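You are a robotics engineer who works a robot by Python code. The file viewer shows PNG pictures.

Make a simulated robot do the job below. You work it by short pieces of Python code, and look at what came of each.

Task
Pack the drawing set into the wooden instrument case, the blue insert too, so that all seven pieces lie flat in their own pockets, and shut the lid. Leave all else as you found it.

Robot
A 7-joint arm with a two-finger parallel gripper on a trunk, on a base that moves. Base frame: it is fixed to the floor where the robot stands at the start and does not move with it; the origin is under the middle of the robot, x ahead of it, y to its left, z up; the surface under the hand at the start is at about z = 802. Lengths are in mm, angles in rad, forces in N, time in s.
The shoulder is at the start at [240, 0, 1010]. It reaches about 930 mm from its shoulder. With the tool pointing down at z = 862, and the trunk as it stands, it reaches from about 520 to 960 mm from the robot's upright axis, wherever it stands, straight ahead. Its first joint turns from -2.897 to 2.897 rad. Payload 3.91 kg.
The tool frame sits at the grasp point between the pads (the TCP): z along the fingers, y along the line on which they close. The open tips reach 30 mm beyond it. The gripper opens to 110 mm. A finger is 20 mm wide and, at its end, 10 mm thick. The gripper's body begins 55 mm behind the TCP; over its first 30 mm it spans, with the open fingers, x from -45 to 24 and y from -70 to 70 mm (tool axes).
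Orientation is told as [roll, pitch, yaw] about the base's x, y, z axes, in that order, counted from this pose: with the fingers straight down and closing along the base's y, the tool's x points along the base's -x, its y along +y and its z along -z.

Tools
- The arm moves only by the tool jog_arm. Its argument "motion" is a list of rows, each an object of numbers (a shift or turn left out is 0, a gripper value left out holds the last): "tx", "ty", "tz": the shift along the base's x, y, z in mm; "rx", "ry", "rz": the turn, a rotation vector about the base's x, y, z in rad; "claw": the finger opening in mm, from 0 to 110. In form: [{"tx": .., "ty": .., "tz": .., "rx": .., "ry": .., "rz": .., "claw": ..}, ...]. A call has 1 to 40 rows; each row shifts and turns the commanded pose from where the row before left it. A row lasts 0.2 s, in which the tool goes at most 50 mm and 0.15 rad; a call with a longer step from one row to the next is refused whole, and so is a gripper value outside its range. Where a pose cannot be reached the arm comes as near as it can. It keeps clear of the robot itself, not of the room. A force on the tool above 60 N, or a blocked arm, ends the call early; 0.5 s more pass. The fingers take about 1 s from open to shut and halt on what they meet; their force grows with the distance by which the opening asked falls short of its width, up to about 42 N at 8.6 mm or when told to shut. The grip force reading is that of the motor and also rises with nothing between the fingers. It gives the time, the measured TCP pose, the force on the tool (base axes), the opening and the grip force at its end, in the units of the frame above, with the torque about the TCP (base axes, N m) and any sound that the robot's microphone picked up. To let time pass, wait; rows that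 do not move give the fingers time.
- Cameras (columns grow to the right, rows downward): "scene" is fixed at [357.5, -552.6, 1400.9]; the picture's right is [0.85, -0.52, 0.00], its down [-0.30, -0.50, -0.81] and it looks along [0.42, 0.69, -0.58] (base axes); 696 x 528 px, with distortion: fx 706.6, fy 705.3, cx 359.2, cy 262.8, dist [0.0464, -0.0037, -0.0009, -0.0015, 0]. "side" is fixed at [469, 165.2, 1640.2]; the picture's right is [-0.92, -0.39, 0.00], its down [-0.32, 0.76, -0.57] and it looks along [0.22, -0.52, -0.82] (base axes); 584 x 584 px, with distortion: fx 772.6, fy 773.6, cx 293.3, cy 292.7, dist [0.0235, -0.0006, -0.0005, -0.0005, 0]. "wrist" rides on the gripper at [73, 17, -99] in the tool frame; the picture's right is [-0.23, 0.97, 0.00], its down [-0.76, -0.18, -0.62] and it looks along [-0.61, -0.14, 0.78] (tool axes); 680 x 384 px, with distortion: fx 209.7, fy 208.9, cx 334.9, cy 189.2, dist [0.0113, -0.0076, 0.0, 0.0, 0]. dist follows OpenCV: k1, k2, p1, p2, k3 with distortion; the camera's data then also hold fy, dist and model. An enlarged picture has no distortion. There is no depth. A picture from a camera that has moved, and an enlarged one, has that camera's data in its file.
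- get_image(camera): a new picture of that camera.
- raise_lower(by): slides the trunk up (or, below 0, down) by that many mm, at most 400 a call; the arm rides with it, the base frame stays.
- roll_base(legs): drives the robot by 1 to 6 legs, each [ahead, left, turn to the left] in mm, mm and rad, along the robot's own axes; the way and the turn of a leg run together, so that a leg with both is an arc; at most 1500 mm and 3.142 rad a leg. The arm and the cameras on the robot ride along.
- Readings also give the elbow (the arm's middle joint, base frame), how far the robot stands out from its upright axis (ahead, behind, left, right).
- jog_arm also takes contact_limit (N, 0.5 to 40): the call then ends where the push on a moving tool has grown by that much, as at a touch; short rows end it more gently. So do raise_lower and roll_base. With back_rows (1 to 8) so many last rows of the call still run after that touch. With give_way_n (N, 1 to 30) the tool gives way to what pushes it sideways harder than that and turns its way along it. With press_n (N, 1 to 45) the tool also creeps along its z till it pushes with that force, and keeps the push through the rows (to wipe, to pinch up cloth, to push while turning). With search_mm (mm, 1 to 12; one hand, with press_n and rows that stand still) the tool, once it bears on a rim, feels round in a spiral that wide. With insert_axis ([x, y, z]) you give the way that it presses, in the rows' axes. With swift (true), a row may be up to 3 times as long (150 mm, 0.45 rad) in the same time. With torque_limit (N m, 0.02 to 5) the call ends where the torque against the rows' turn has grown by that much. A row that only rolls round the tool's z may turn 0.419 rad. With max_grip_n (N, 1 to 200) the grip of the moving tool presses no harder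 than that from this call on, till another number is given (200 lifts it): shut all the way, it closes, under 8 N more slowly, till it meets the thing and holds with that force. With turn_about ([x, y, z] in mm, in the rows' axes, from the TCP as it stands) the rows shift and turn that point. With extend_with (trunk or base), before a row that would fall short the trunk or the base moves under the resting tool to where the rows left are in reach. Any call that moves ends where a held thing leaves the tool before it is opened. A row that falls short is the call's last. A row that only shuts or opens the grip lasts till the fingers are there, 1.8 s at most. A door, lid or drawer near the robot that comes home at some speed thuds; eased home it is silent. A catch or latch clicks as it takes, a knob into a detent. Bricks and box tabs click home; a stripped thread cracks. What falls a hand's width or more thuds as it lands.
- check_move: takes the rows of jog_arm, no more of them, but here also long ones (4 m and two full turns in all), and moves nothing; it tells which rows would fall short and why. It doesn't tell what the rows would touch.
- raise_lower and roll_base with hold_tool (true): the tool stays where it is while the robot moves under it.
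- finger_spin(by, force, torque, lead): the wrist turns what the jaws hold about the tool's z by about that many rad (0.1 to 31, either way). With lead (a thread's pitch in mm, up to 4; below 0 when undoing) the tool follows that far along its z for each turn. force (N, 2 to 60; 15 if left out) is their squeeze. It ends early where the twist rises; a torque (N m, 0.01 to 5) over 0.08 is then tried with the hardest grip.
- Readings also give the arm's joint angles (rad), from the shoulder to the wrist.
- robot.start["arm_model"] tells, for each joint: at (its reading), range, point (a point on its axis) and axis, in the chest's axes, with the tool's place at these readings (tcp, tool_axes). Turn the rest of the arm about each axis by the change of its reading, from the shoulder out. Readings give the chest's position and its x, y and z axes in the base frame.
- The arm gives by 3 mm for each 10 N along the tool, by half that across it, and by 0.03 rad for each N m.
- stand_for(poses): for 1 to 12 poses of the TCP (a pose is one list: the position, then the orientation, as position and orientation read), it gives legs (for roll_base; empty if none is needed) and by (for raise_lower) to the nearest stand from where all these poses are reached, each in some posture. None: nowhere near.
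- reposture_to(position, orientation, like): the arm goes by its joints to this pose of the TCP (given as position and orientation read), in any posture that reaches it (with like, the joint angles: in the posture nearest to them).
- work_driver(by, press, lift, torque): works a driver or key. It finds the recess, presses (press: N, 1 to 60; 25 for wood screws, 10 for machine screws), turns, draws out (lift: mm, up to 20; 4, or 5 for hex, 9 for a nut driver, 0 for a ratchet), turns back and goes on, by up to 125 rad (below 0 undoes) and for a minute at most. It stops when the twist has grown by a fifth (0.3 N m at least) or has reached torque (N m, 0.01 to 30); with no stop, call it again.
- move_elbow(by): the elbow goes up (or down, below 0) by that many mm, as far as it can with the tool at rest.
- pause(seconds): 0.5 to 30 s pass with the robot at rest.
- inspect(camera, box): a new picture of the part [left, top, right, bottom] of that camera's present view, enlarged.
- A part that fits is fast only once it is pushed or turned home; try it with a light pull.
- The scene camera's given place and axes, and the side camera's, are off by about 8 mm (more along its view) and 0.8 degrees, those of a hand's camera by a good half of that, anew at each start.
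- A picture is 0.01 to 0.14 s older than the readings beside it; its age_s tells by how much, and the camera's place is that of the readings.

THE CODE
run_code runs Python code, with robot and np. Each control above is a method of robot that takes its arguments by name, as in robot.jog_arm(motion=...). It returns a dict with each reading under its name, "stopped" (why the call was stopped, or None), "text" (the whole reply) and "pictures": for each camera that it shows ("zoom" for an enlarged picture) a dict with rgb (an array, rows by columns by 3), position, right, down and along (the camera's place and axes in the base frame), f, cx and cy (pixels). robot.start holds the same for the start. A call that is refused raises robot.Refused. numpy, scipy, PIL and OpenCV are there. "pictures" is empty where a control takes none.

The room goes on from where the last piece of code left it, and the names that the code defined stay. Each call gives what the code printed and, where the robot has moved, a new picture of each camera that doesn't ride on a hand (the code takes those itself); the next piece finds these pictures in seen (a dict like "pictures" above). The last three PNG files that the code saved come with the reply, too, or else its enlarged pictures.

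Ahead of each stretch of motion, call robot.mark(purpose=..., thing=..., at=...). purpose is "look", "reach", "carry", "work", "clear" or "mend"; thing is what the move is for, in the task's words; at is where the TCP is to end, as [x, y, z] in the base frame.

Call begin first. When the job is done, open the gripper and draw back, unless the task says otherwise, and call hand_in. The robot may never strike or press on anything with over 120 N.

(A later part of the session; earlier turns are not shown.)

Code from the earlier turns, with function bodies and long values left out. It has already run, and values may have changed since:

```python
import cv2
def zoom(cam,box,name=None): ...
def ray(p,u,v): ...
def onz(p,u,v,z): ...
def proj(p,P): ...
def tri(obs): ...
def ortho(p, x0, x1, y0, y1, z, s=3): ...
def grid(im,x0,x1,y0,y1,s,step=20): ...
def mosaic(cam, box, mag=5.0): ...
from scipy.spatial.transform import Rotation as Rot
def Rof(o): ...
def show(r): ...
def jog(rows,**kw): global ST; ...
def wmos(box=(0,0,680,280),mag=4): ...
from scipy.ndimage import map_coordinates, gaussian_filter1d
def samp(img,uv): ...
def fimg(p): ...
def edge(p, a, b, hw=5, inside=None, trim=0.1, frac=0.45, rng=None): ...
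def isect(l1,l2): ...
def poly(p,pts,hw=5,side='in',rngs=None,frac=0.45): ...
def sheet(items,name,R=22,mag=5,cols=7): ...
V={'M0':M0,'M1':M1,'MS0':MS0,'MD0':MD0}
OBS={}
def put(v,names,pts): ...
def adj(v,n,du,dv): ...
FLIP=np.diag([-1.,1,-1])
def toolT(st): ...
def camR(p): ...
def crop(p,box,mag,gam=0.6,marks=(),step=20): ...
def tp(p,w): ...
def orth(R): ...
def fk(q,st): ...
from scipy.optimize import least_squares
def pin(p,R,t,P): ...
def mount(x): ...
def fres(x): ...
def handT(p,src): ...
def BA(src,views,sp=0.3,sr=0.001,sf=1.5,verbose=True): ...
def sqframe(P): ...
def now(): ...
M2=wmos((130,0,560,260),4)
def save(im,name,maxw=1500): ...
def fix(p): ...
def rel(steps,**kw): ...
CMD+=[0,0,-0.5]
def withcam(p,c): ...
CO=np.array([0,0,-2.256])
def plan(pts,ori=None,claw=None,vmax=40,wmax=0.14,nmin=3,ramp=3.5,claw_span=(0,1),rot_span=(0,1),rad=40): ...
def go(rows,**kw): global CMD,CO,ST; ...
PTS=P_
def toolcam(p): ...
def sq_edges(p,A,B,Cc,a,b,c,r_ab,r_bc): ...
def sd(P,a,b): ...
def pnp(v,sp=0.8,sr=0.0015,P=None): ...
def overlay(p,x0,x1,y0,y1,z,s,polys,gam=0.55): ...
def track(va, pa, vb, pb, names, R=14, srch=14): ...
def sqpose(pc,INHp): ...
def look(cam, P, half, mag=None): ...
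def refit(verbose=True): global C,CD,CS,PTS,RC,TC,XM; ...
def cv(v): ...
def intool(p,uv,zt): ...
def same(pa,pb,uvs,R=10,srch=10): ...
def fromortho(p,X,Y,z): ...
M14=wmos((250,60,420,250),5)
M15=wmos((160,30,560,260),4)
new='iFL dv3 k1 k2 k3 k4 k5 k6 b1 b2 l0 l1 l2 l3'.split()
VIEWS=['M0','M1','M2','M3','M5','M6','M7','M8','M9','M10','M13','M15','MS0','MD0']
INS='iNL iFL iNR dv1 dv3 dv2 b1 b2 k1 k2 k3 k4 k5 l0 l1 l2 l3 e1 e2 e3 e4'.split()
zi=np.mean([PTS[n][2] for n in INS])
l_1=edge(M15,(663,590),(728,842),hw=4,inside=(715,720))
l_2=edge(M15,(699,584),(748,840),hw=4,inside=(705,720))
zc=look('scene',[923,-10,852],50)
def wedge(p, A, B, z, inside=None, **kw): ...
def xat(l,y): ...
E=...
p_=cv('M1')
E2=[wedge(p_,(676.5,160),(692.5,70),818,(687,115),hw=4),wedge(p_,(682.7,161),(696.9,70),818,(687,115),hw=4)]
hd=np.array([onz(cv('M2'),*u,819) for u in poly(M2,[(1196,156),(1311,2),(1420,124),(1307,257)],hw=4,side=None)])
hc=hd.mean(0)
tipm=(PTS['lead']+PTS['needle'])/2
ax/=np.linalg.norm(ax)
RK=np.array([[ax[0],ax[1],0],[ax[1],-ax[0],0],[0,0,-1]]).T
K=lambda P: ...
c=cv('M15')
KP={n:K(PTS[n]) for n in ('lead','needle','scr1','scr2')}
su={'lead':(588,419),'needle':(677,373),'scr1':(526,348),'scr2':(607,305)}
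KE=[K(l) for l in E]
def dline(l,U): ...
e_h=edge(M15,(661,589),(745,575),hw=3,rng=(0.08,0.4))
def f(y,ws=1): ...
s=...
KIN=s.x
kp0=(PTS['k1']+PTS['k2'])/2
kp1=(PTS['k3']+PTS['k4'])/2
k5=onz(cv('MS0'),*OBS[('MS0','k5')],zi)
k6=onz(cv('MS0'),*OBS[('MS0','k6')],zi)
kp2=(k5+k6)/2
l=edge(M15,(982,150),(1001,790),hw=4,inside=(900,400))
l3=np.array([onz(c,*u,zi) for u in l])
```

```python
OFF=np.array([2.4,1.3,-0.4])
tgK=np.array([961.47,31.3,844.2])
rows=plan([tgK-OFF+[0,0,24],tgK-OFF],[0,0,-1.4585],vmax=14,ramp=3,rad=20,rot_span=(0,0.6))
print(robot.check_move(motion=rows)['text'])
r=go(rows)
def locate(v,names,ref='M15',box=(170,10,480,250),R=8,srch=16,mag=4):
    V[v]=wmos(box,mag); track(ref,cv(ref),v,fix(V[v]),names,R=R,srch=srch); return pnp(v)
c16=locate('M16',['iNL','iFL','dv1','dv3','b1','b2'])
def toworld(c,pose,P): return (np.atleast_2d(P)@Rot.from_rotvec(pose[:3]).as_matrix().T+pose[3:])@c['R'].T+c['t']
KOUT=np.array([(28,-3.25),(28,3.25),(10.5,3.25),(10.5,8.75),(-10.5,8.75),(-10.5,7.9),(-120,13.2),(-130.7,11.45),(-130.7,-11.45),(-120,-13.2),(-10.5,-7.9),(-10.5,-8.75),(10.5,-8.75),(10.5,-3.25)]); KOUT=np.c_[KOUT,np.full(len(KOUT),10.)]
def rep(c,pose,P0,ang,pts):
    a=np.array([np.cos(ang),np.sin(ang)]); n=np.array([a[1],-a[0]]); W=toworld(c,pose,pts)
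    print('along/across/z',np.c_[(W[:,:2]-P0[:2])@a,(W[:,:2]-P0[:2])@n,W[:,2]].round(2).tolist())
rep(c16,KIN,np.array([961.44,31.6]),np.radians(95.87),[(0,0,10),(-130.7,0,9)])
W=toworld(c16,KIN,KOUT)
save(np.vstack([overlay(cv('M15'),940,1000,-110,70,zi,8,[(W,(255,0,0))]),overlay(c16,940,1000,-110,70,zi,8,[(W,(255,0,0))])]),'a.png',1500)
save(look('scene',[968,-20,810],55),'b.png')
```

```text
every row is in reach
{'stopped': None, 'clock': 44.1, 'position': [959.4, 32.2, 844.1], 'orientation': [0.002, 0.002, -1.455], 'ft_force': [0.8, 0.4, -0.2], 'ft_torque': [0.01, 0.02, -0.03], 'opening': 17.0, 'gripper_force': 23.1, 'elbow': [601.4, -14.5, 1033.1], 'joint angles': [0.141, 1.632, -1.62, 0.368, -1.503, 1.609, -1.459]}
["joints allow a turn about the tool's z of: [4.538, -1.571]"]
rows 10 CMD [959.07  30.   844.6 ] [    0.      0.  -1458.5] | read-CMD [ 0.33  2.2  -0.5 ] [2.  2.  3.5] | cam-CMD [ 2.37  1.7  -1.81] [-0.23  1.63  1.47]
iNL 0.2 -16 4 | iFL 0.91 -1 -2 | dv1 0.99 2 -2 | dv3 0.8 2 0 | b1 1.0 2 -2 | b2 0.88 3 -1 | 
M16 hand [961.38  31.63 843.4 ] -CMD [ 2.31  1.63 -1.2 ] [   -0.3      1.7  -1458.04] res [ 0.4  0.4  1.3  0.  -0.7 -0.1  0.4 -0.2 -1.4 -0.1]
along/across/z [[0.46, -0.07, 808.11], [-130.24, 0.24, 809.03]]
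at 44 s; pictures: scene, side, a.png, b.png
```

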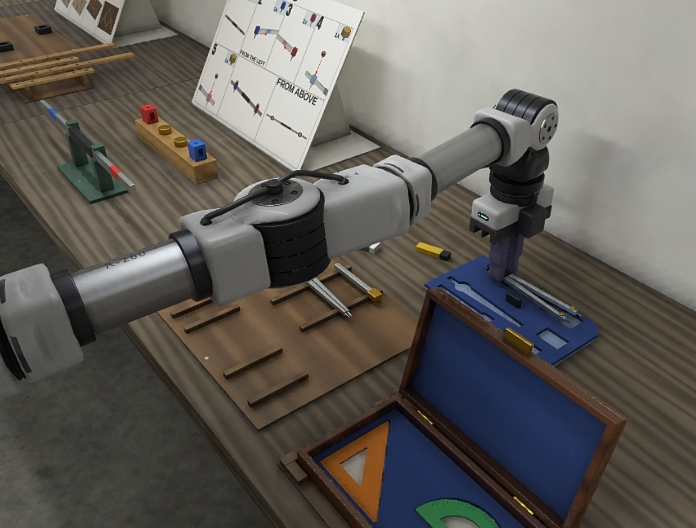

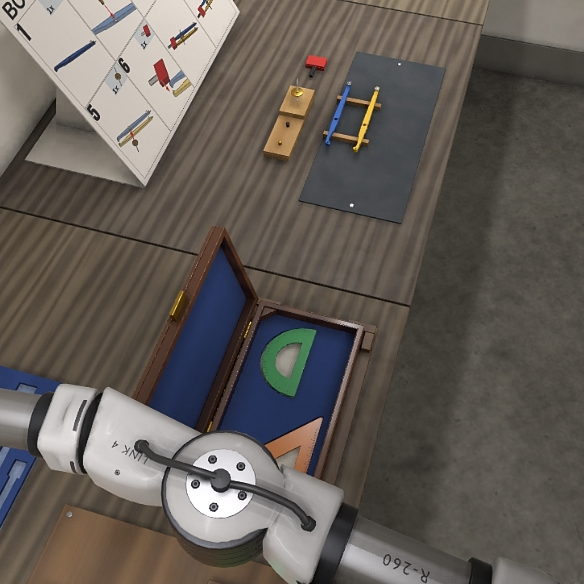

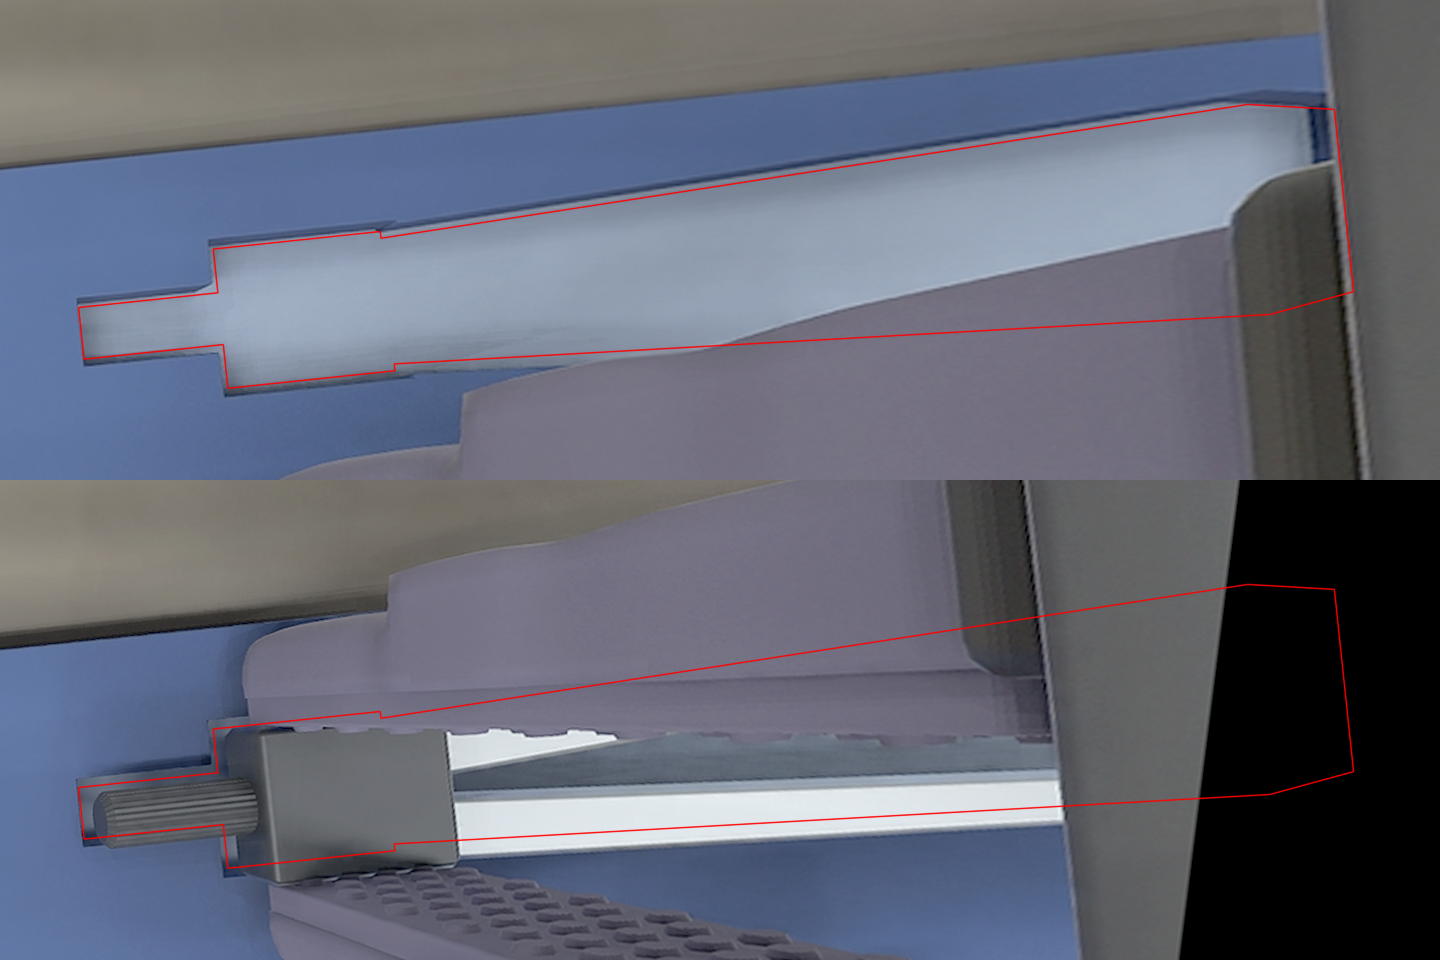

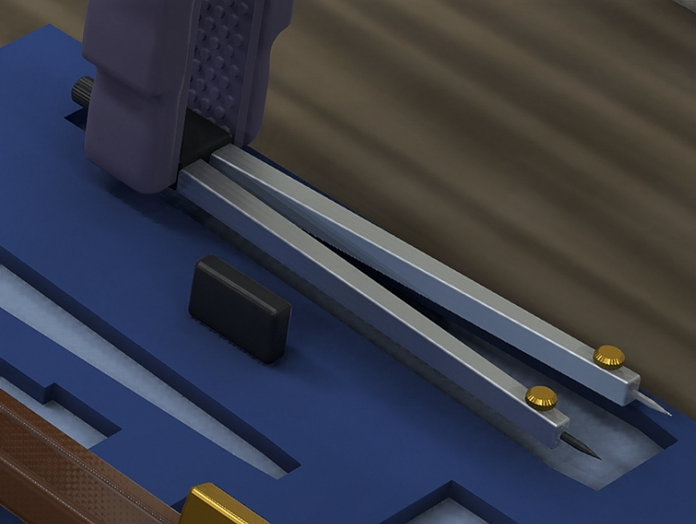

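```python
r=go([dict(ty=-0.3,tz=-0.8),dict(ty=-0.1,tz=-1.1),dict(tz=-1.2),dict(tz=-1.2),dict(tz=-1.0),dict(tz=-0.8),dict(tz=-0.6),dict(tz=0),dict(tz=0)],contact_limit=3)
c17=locate('M17',['iFL','dv1','dv3','b1','b2','k1','k2'],ref='M15')
rep(c17,KIN,np.array([961.44,31.6]),np.radians(95.87),[(0,0,10),(-130.7,0,9)])
save(look('scene',[968,-20,810],55),'b.png')
```

```text
{'stopped': None, 'clock': 46.0, 'position': [958.8, 30.5, 838.0], 'orientation': [0.002, 0.002, -1.455], 'ft_force': [0.5, -0.8, -0.4], 'ft_torque': [0.04, 0.01, -0.01], 'opening': 17.0, 'gripper_force': 22.8, 'elbow': [600.3, -20.2, 1029.2], 'joint angles': [0.159, 1.625, -1.62, 0.401, -1.503, 1.6, -1.443]}
['mean force: [0.23, -0.28, -0.56]', "joints allow a turn about the tool's z of: [4.363, -1.571]"]
rows 9 CMD [959.07  29.6  837.9 ] [    0.      0.  -1458.5] | read-CMD [-0.27  0.9   0.1 ] [2.  2.  3.5] | cam-CMD [ 0.01  1.   -1.36] [2.8  0.21 0.43]
iFL 0.91 -15 5 | dv1 0.99 -6 1 | dv3 0.82 -6 3 | b1 0.99 -4 0 | b2 0.85 -4 1 | k1 0.97 -11 0 | k2 0.75 -12 1 | 
M17 hand [960.81  30.96 837.91] -CMD [1.74 1.36 0.01] [    2.52     0.38 -1458.62] res [-0.1  0.2  1.3  0.1 -0.6 -0.3  0.1 -0.2 -1.4  0.3  0.3  0.3  0.6 -0.4]
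along/across/z [[-0.19, -0.61, 802.62], [-130.89, -0.38, 803.71]]
at 46 s; pictures: scene, side, b.png
```

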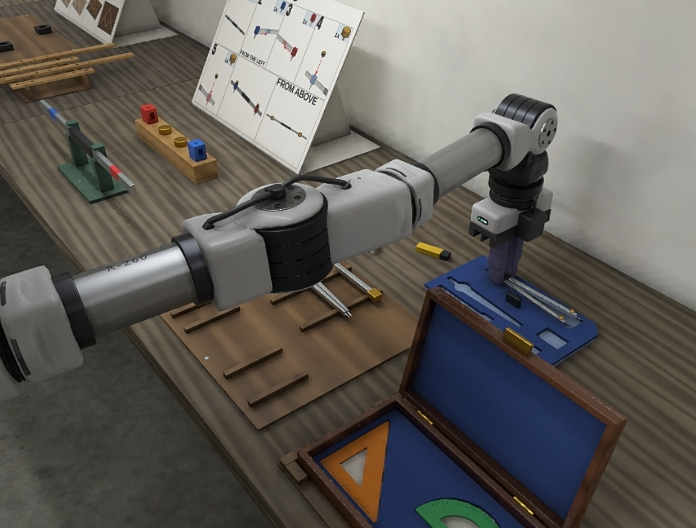

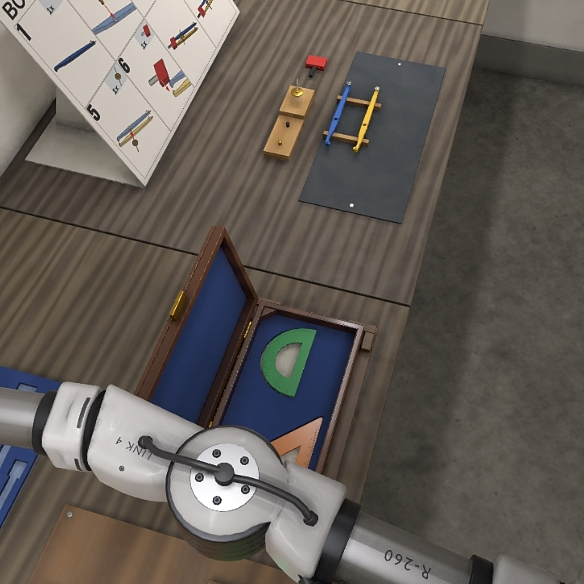

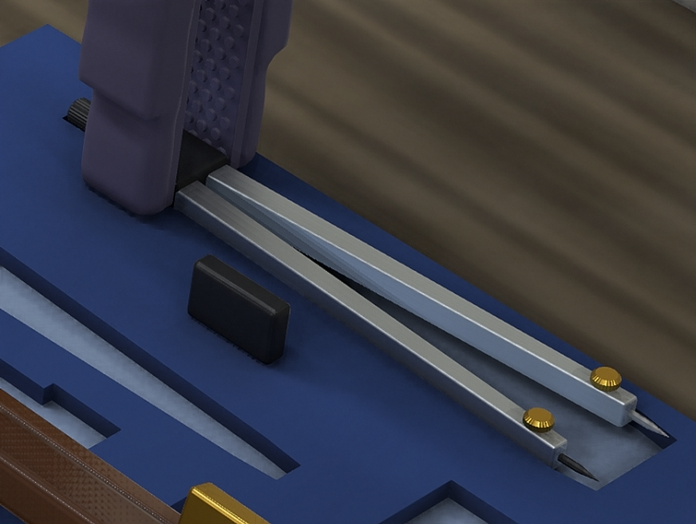

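```python
robot.mark(purpose='clear',thing='compass',at=[959,30,880])
r=go([dict(tz=-0.6),dict(claw=24),dict(tz=0),dict(tz=1.5),dict(tz=4)])
GD=np.array([721.2,134.0,818]); 
hov=np.array([GD[0],GD[1],868])-[2,1.2,-0.5]
rows=plan([[CMD[0],CMD[1],885],hov+[0,0,20],hov],[0,0,np.radians(92.9-180)],vmax=40)
print(robot.check_move(motion=rows)['text'])
robot.mark(purpose='reach',thing='dividers',at=[721,134,844.5])
r=go(rows)
M18=wmos((220,20,560,250),4); V['M18']=M18
save(crop(M18,(0,0,M18['rgb'].shape[1],M18['rgb'].shape[0]),1,gam=0.8,step=100),'a.png',1800)
save(look('scene',[950,-20,810],80),'b.png')
```

```text
{'stopped': None, 'clock': 48.1, 'position': [959.5, 29.7, 842.6], 'orientation': [0.0, 0.002, -1.455], 'ft_force': [0.5, -0.9, 0.6], 'ft_torque': [0.01, 0.01, 0.04], 'opening': 23.8, 'gripper_force': 0.0, 'elbow': [599.8, -19.6, 1032.3], 'joint angles': [0.147, 1.63, -1.62, 0.377, -1.503, 1.607, -1.456]}
["joints allow a turn about the tool's z of: [4.363, -1.571]"]
rows 5 CMD [959.07  29.6  842.8 ] [    0.      0.  -1458.5] | read-CMD [ 0.43  0.1  -0.2 ] [0.  2.  3.5] | cam-CMD [ 1.37  0.12 -1.06] [0.77 0.66 1.24]
every row is in reach
{'stopped': None, 'clock': 50.8, 'position': [717.5, 133.0, 868.0], 'orientation': [0.003, -0.001, -1.522], 'ft_force': [-0.7, -0.1, -0.1], 'ft_torque': [0.0, -0.01, -0.04], 'opening': 23.8, 'gripper_force': 0.0, 'elbow': [544.2, -183.7, 1067.7], 'joint angles': [0.644, 1.726, -1.527, 1.808, -1.412, 1.574, -0.449]}
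["joints allow a turn about the tool's z of: [3.491, -2.443]"]
rows 12 CMD [719.2 132.8 868.5] [    0.      0.  -1520.2] | read-CMD [-1.7  0.2 -0.5] [ 3.  -1.  -1.8] | cam-CMD [ 1.59 -0.99 -0.36] [ 3.42 -0.01 -4.86]
at 51 s; pictures: scene, side, a.png, b.png
```

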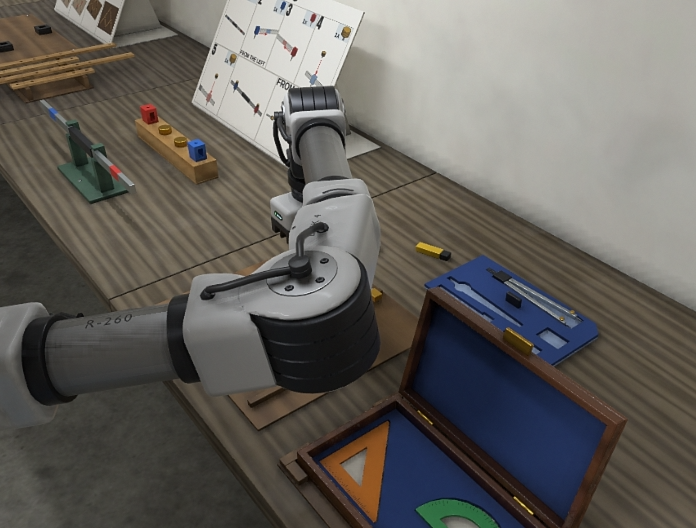

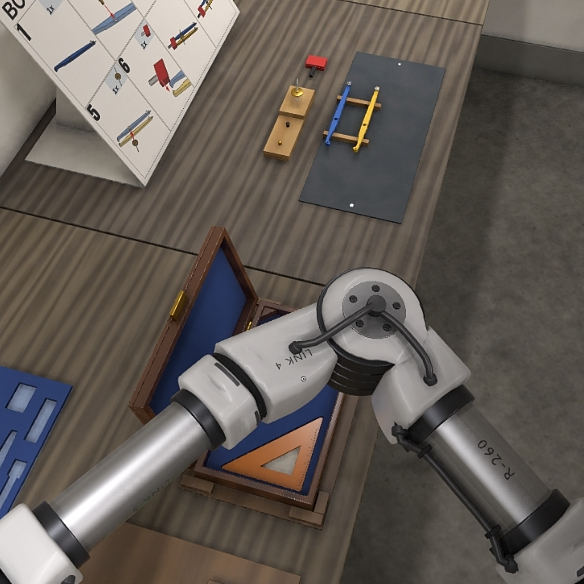

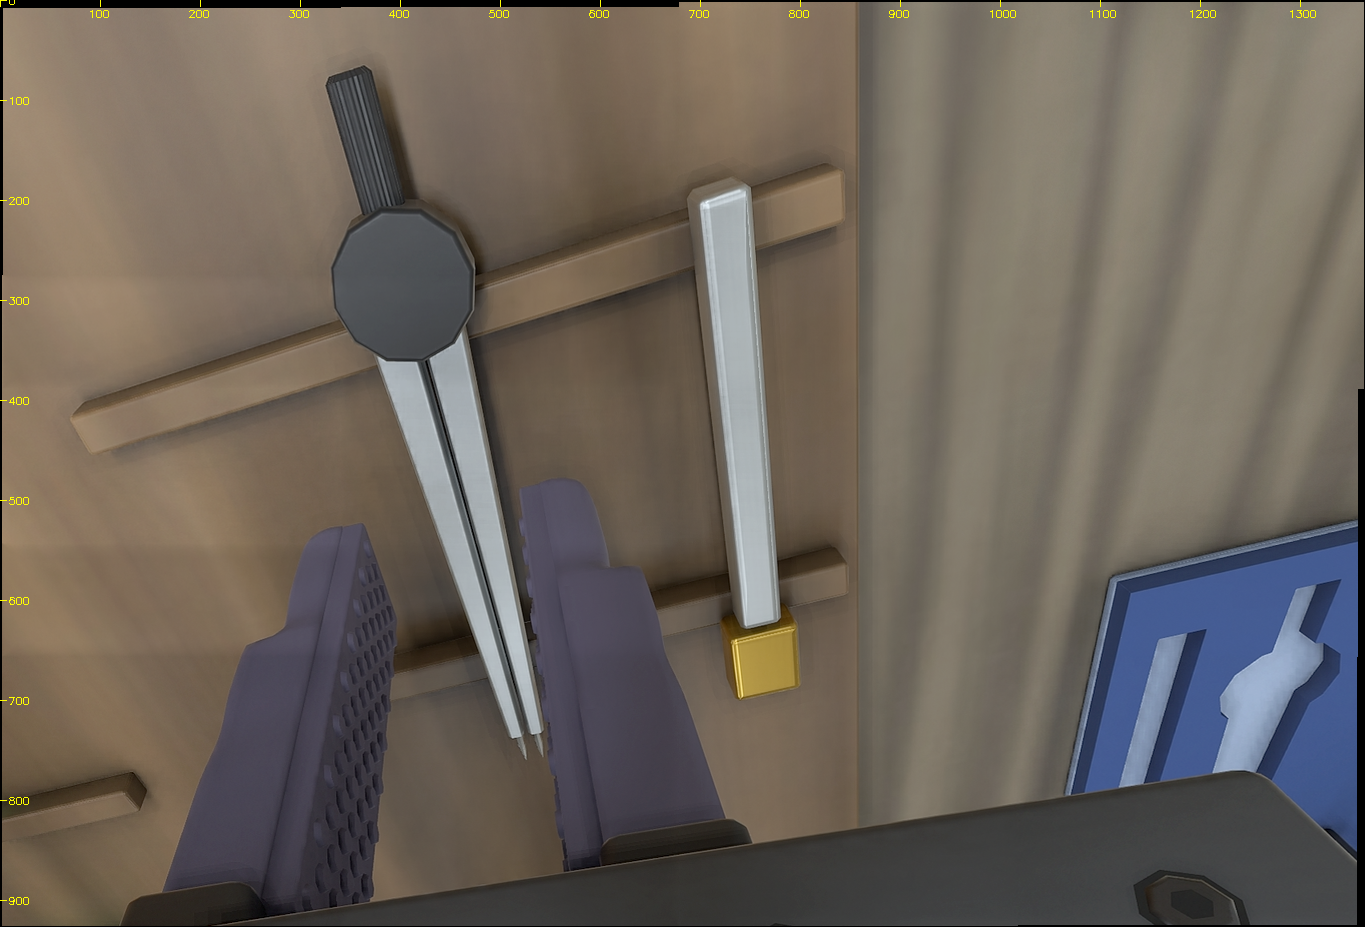

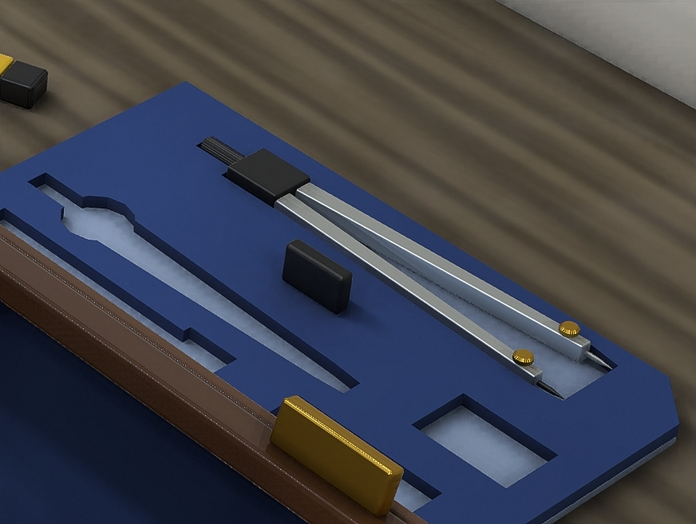

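```python
put('M18','b1 b2 dv1 dv3 iNL dt1 dt2',[(1158,637),(1207,629.5),(1298,587),(1341,579),(1128,590),(526,760),(543.5,756.5)])
put('M1','dt1 dt2',[(1895,269),(1914,253)]); put('M0','dt1 dt2',[(1183,779),(1186,787)])
c=fix(M18)
dv=np.array([(391,208),(426,211),(457,234),(474,268),(474,305),(457,339),(423,360),(388,360),(355,340),(333,305),(332,270),(352,231)],float)
# disc centre by its outline
def disc(p,c0,z,r=10.8):
    P=[]
    for a in np.radians(np.arange(0,360,4)):
        rr=np.arange(r-2,r+1.2,0.05); W=np.c_[c0[0]+rr*np.cos(a),c0[1]+rr*np.sin(a),np.full(len(rr),z)]
        v=samp(fimg(p),proj(p,W)).mean(1); g=np.abs(gaussian_filter1d(v,2,order=1)); P.append(W[g.argmax()])
    P=np.array(P); s=least_squares(lambda y:np.linalg.norm(P[:,:2]-y[:2],axis=1)-y[2],[*c0,r],loss='cauchy',f_scale=0.2); return s.x
for v,p_ in (('M18',c),('M13',cv('M13')),('M0',cv('M0'))): print(v,disc(p_,(720,170),819))
sheet([(v+' '+n,V[v],q) for (v,n),q in OBS.items() if v in('M18',) or n in ('dt1','dt2')],'a.png',R=16,mag=4,cols=11)
VIEWS.append('M18'); refit(False); c=cv('M18'); print(c['t'],c['t']-CMD,Rot.from_matrix(c['R']@FLIP).as_euler('xyz')*1000,PTS['dt1'],PTS['dt2'])
for v in ('M18','M13','M0'): print(v,disc(cv(v),(720,170),819))
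for v in ('M18','M1'):
    p_=cv(v); y0=158 if v=='M18' else 132
    E=[wedge(p_,(713.3+(158-y0)*0.1,y0),(721.6,76),818,(720.5,115),hw=5),wedge(p_,(727.6+(158-y0)*0.015,y0),(728.8,76),818,(725.5,115),hw=5)]
    print(v,[(round(xat(l,140),2),round(xat(l,76),2)) for l in E])
save(grid(overlay(c,700,795,55,205,818,8,[],gam=0.7),700,795,55,205,8,10),'b.png')
```

```text
M18 [719.86 169.03  10.88]
M13 [719.96 170.17  10.8 ]
M0 [720.1  170.21  10.87]
[720.81 132.71 867.24] [ 1.61 -0.09 -1.26] [    3.14     0.32 -1524.99] [724.61  62.68 814.32] [728.77  62.76 814.25]
M18 [720.01 170.13  10.84]
M13 [719.97 170.07  10.82]
M0 [720.15 170.1   10.85]
M18 [(np.float64(715.63), np.float64(722.32)), (np.float64(728.12), np.float64(729.24))]
M1 [(np.float64(715.25), np.float64(721.96)), (np.float64(727.96), np.float64(729.12))]
at 51 s; pictures: a.png, b.png
```

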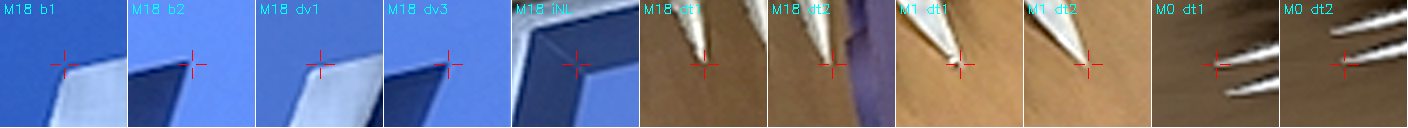

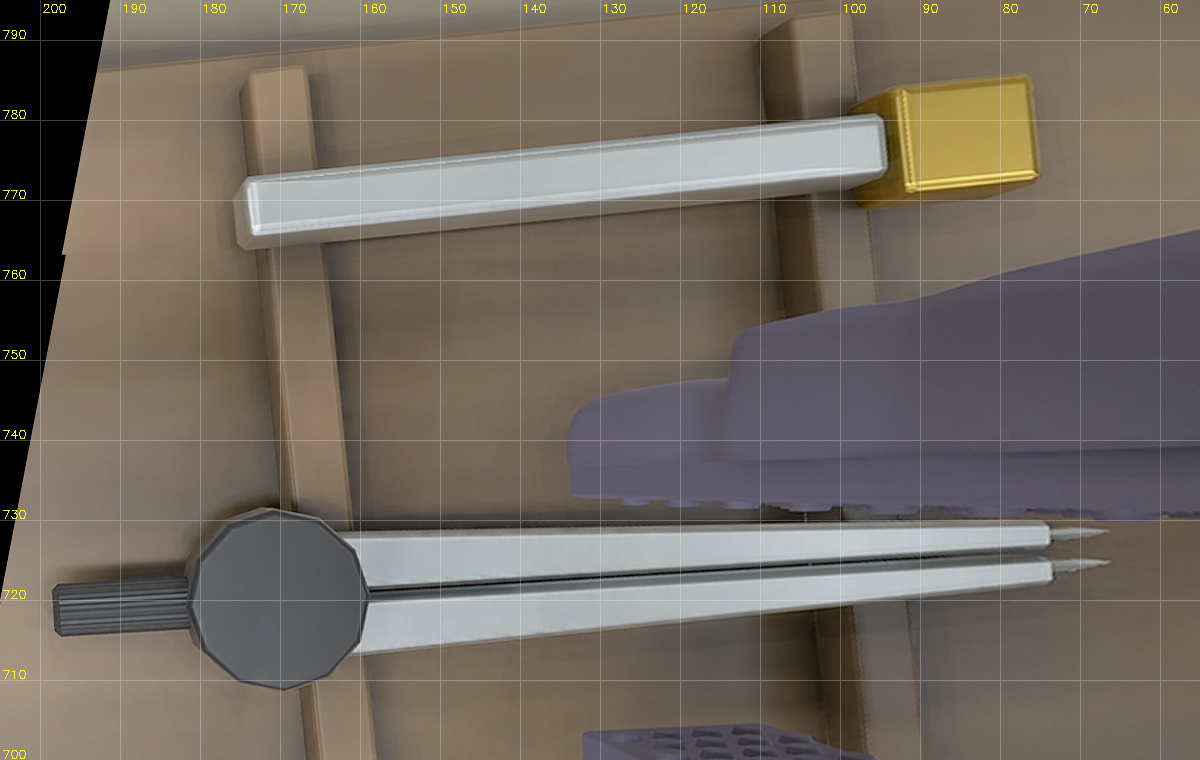

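```python
DC=np.array([720.02,170.1,819.]); dtm=(PTS['dt1']+PTS['dt2'])/2
rows=plan([CMD+[1.1,0.6,-23.4]],[0,0,CO[2]+0.011],vmax=7,ramp=2)
r=go(rows+[dict(tz=0),dict(claw=0),dict(tz=0),dict(tz=0)],max_grip_n=25)
c19=locate('M19',['b1','b2','dv1','dv3','iNL'],ref='M18',box=(250,0,600,240))
save(crop(V['M19'],(0,0,700,V['M19']['rgb'].shape[0]),1,gam=0.7,step=100),'a.png',1800)
```

```text
{'stopped': None, 'clock': 53.6, 'position': [720.5, 134.1, 845.0], 'orientation': [0.003, -0.001, -1.506], 'ft_force': [0.2, 0.6, -0.4], 'ft_torque': [0.01, -0.01, 0.0], 'opening': 12.6, 'gripper_force': 23.6, 'elbow': [549.1, -183.5, 1055.1], 'joint angles': [0.637, 1.698, -1.564, 1.812, -1.447, 1.546, -0.461]}
['mean force: [0.12, -0.13, 0.15]', "joints allow a turn about the tool's z of: [3.491, -2.443]"]
rows 10 CMD [720.3 133.4 845.1] [    0.       0.   -1509.21] | read-CMD [ 0.2  0.7 -0.1] [ 3.   -1.    3.21] | cam-CMD [ 1.18  1.15 -1.14] [ 4.87 -0.6   1.05]
b1 0.99 -2 2 | b2 1.0 -2 2 | dv1 0.98 -2 2 | dv3 0.99 -1 2 | iNL 0.99 -1 2 | 
M19 hand [721.88 134.73 843.78] -CMD [ 1.58  1.33 -1.32] [    4.48    -0.51 -1507.85] res [ 0.7  0.9 -0.6 -0.8  0.   0.1 -0.3 -0.6  0.3  0.3]
at 54 s; pictures: scene, side, a.png
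```

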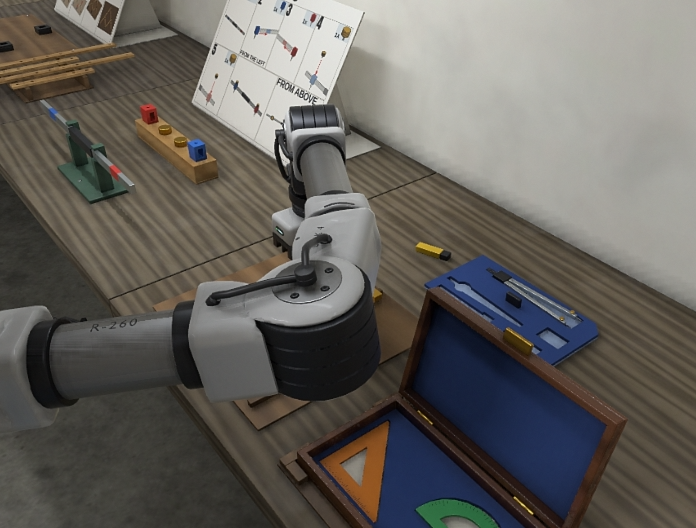

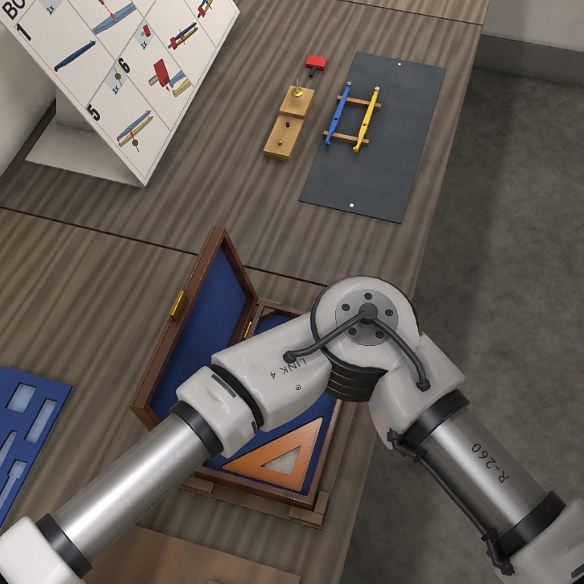

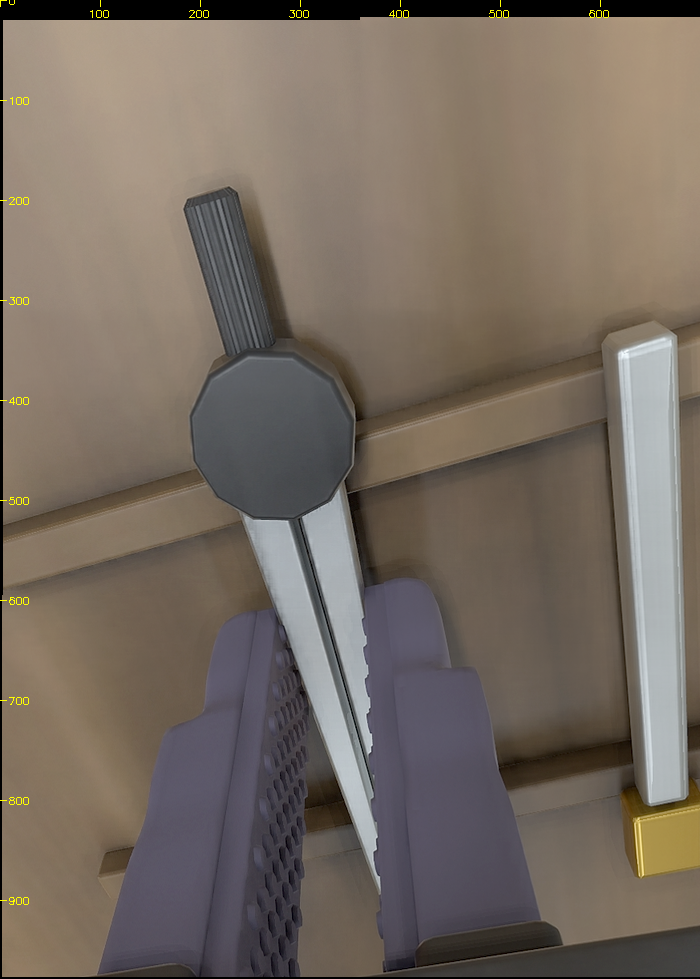

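```python
AX=np.array([np.cos(np.radians(95.87)),np.sin(np.radians(95.87)),0]); AN=np.array([AX[1],-AX[0],0])
DP=(PTS['dv1']+PTS['dv3'])/2-29*AX; print(DP)
tg=DP-35.4*AX; OFF=np.array([2.2,1.3,-0.7])
hov=np.array([tg[0],tg[1],862])-OFF
rows=plan([CMD+[0,0,40],hov+[0,0,22],hov],[0,0,np.radians(95.87-180)-0.001],vmax=30,rad=30)
print(robot.check_move(motion=rows)['text'])
robot.mark(purpose='carry',thing='dividers',at=[float(tg[0]),float(tg[1]),837])
r=go(rows)
c20=locate('M20',['iNL','b1','b2','k3','k1','k2','k4'],ref='M15',box=(200,0,520,240))
save(crop(V['M20'],(0,0,V['M20']['rgb'].shape[1],V['M20']['rgb'].shape[0]),1,gam=0.7,step=100),'a.png',1800)
zc=look('scene',[908,-15,825],55); save(zc,'b.png')
```

```text
[900.5   44.99 806.46]
every row is in reach
{'stopped': None, 'clock': 56.7, 'position': [902.6, 11.0, 861.2], 'orientation': [0.004, -0.003, -1.472], 'ft_force': [0.7, -0.2, 0.5], 'ft_torque': [-0.01, 0.01, -0.02], 'opening': 12.6, 'gripper_force': 23.6, 'elbow': [574.0, -134.2, 1048.8], 'joint angles': [0.49, 1.682, -1.588, 1.011, -1.471, 1.613, -1.15]}
["joints allow a turn about the tool's z of: [4.189, -1.745]"]
rows 13 CMD [901.92   8.48 862.7 ] [    0.       0.   -1469.34] | read-CMD [ 0.68  2.52 -1.5 ] [ 4.   -3.   -2.66] | cam-CMD [ 1.41  2.55 -2.14] [ 1.96 -2.69 -2.18]
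iNL 0.79 -4 1 | b1 0.99 -4 0 | b2 0.74 -3 2 | k3 0.84 -4 -2 | k1 0.93 -5 -2 | k2 0.8 -5 -2 | k4 0.94 -3 -2 | 
M20 hand [903.72  10.98 860.88] -CMD [ 1.8   2.5  -1.82] [    2.54    -2.78 -1474.68] res [ 0.3 -0.4  0.5 -0.5 -0.9 -0.5  0.3  0.5  0.1  0.5  0.2  0.1 -0.6  0.3]
at 57 s; pictures: scene, side, a.png, b.png
```

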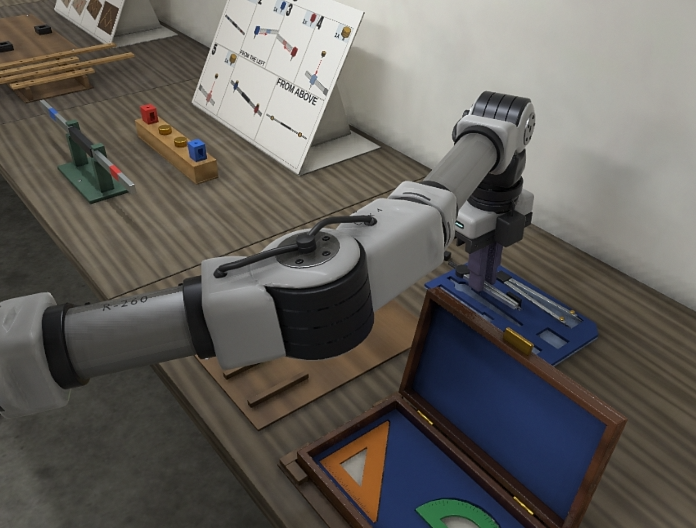

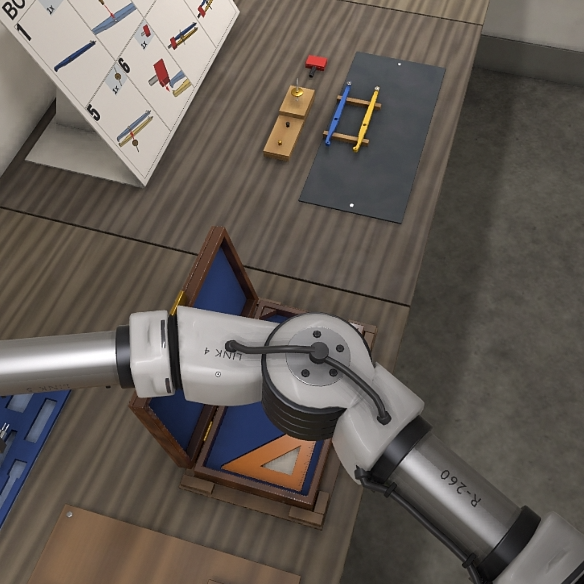

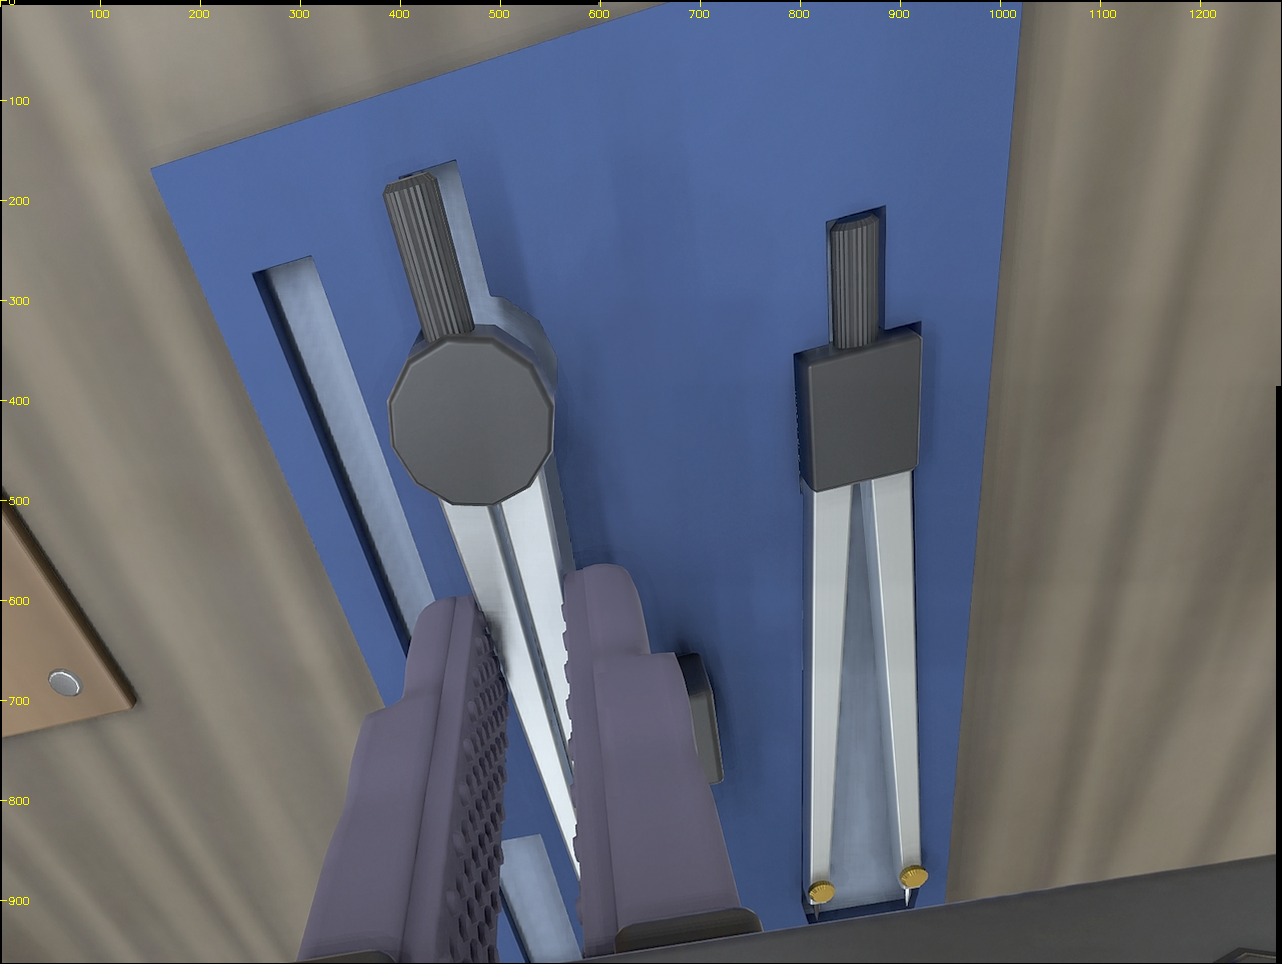

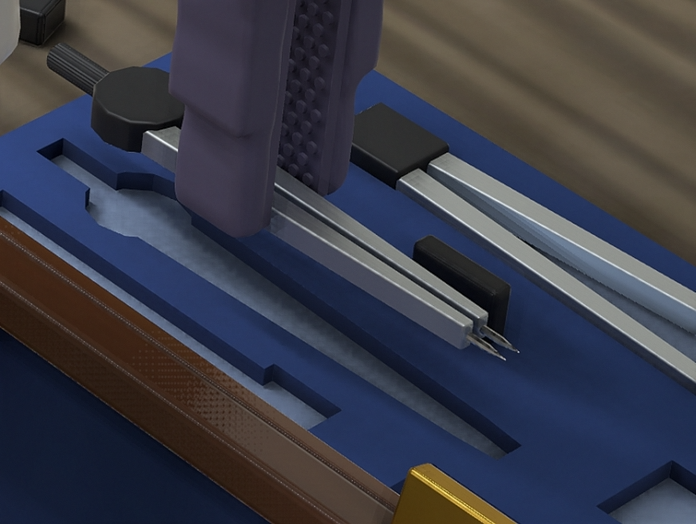

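```python
M20=V['M20']
axd=(DC-dtm)[:2]; axd/=np.linalg.norm(axd); RD=np.array([[axd[0],axd[1],0],[axd[1],-axd[0],0],[0,0,-1]]).T; D=lambda P:(np.array(P)-DC)@RD
eL=wedge(cv('M18'),(713.3,158),(721.6,76),818,(720.5,115),hw=5); eLi=wedge(cv('M18'),(719.8,158),(724.6,76),818,(720.5,115),hw=4)
DE=[D(eL),D(eLi)]; DT=[D(PTS['dt1']),D(PTS['dt2'])]; print(DE,DT)
dct=disc(toolcam(M20),(35.4,0),24.8); print('disc in tool',dct, disc(toolcam(V['M19']),(35.4,0),24.8))
m1=edge(M20,(444,503),(579,868),hw=5,inside=(520,640),rng=(0.52,0.97)); m2=edge(M20,(490,507),(568,765),hw=4,inside=(500,600))
m1=np.array([m1[0]+(m1[1]-m1[0])*0.55,m1[0]+(m1[1]-m1[0])*0.95])
udc=proj(toolcam(M20),[dct[0],dct[1],24.8])[0]; su=[(505,360),(520,353)]
def f(y,ws):
    Q=Rot.from_rotvec(y[:3]).as_matrix(); T=lambda P:np.atleast_2d(P)@Q.T+y[3:]
    r=[dline(proj(toolcam(M20),T(DE[0])),m1),dline(proj(toolcam(M20),T(DE[1])),m2),proj(toolcam(M20),T([0,0,0]))[0]-udc,[y[0]/0.005,y[1]/0.01,(y[5]-24.8)/0.7]]
    r+=[(proj(zc,T(DT[i])@c20['R'].T+c20['t'])[0]-su[i])*0.3*ws for i in range(2)]
    return np.concatenate(r)
for ws in (0.01,1):
    s=least_squares(f,[0,0,0,35,0,24.8],args=(ws,),x_scale=[1e-3]*3+[1]*3); print(s.x[:3]*1000,s.x[3:],s.fun)
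    DIN=s.x; rep(c20,DIN,DP,np.radians(95.87),[(0,0,10),(-107.6,0,9)])
# pocket's far end
e1=onz(zc,503,455,zi); e2=onz(zc,522,445,zi); em=(e1+e2)/2; print('end',e1,e2,(em-DP)@AX,(em-DP)@AN,(PTS['dv2']-DP)@AX,(PTS['dv2']-DP)@AN)
e1=onz(zc,37,151,zi); e2=onz(zc,62,139,zi); em=(e1+e2)/2; print('stem end',(em-DP)@AX,(em-DP)@AN)
```

```text
[array([[-11.63,  -7.01,   1.  ],
       [-93.88,  -3.54,   1.  ]]), array([[-12.06,  -0.98,   1.  ],
       [-94.19,  -1.17,   1.  ]])] [array([-107.5 ,   -2.08,    4.68]), array([-107.67,    2.08,    4.75])]
disc in tool [35.61 -0.01 10.77] [35.68  0.04 10.9 ]
[ 0.11 -0.61 -1.28] [35.62 -0.07 24.77] [-0.17  0.33  0.78 -0.45 -0.46  0.13  0.02 -0.06 -0.04  0.   -0.01  0.   -0.01]
along/across/z [[1.35, -0.03, 826.01], [-106.25, -0.58, 827.38]]
[ 0.12  3.74 -0.23] [35.53 -0.11 25.05] [-0.09  0.38  0.77 -0.57 -0.44  0.21  0.02  0.37  0.36 -0.03 -0.2  -0.21 -0.23]
along/across/z [[1.3, -0.07, 825.73], [-106.3, -0.73, 826.63]]
end [910.28 -63.11 806.19] [915.85 -62.78 806.19] -108.65361025185427 1.4551028901836087 -108.48783434481065 3.95825935143802
stem end 28.95358520538531 -0.2583358738217356
at 57 s; pictures: none, as the robot has not moved
```

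```python
def alongview(p,P0,a0,a1,n0,n1,z,s,polys=(),gam=0.6,ticks=True):
    A,N=np.meshgrid(np.arange(a1,a0,-1/s),np.arange(n1,n0,-1/s)); W=np.array([P0[0],P0[1],z])+A[...,None]*AX+N[...,None]*AN
    uv=proj(p,W.reshape(-1,3)).astype(np.float32); im=cv2.remap(p['rgb'],uv[:,0].reshape(A.shape),uv[:,1].reshape(A.shape),cv2.INTER_CUBIC)
    im=np.ascontiguousarray(((im/255.)**gam*255).astype(np.uint8))
    for P,col in polys:
        P=np.array(P)[:,:2]-np.array(P0)[:2]; uv=np.stack([(a1-P@AX[:2])*s,(n1-P@AN[:2])*s],1); cv2.polylines(im,[np.round(uv*16).astype(np.int32)],True,col,1,cv2.LINE_AA,4)
    return im
DOUT=np.array([(28,-3.2),(28,3.2),(10.5,3.2)]+[(11*np.cos(a),11*np.sin(a)) for a in np.radians([30,60,90,120])]+[(-8.3,7.3),(-97,3.5),(-107.6,2.1),(-107.6,-2.1),(-97,-3.5),(-8.3,-7.3)]+[(11*np.cos(a),-11*np.sin(a)) for a in np.radians([120,90,60,30])]+[(10.5,-3.2)])
W=DP+DOUT[:,:1]*AX+DOUT[:,1:]*AN
save(np.vstack([alongview(p_,DP,-115,35,-15,15,zi,10,[(W,(255,0,0))]) for p_ in (zc,cv('M0'),cv('MD0'))]),'a.png')
```

```text
at 57 s; pictures: a.png
```

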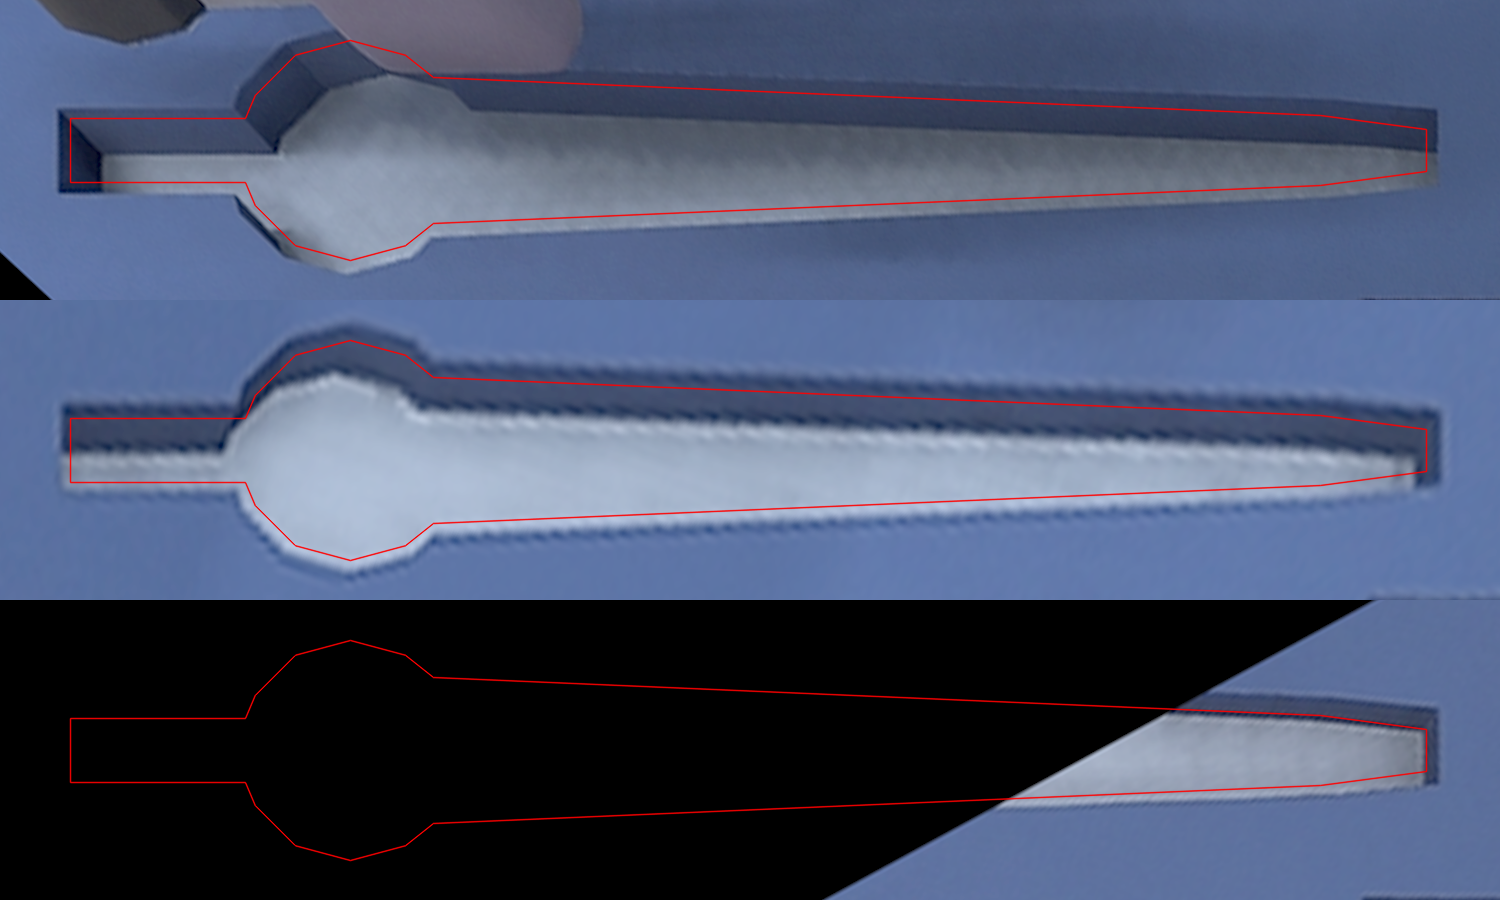

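```python
rows=plan([[902.25,8.25,844.6]],[0,0,CO[2]+0.007],vmax=5,ramp=2.5,rot_span=(0,0.6))
r=go(rows)
c21=locate('M21',['iNL','b1','b2','k3','k1','k2','k4'],ref='M15',box=(200,0,520,240))
rep(c21,DIN,DP,np.radians(95.87),[(0,0,10),(-107.6,0,9)])
W=toworld(c21,DIN,np.c_[DOUT,np.full(len(DOUT),10)]); zc2=look('scene',[908,-15,815],55)
save(np.vstack([alongview(p_,DP,-115,35,-15,15,zi,10,[(W,(255,0,0))]) for p_ in (zc,c21)]),'a.png')
```

```text
{'stopped': None, 'clock': 58.1, 'position': [902.3, 9.6, 845.2], 'orientation': [0.001, -0.001, -1.463], 'ft_force': [-0.4, 1.6, -0.6], 'ft_torque': [0.02, 0.0, 0.04], 'opening': 12.6, 'gripper_force': 23.6, 'elbow': [570.8, -142.2, 1039.1], 'joint angles': [0.494, 1.66, -1.6, 1.018, -1.482, 1.59, -1.157]}
["joints allow a turn about the tool's z of: [4.189, -1.745]"]
rows 7 CMD [902.25   8.25 844.6 ] [    0.       0.   -1462.34] | read-CMD [0.05 1.35 0.6 ] [ 1.   -1.   -0.66] | cam-CMD [ 1.73  1.17 -0.93] [ 4.29 -3.29 -0.89]
iNL 0.81 -1 5 | b1 0.99 -1 3 | b2 0.68 0 8 | k3 0.88 -2 1 | k1 0.96 -2 2 | k2 0.86 -3 2 | k4 0.95 -1 2 | 
M21 hand [904.     9.82 843.68] -CMD [ 1.75  1.57 -0.92] [    4.93    -3.43 -1466.65] res [ 0.5  0.   0.7 -0.2 -1.8 -1.7  0.2  0.5  0.1  0.8  0.2 -0.  -0.4  0.2]
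along/across/z [[0.1, -0.11, 808.5], [-107.5, 0.09, 809.47]]
at 58 s; pictures: scene, side, a.png
```

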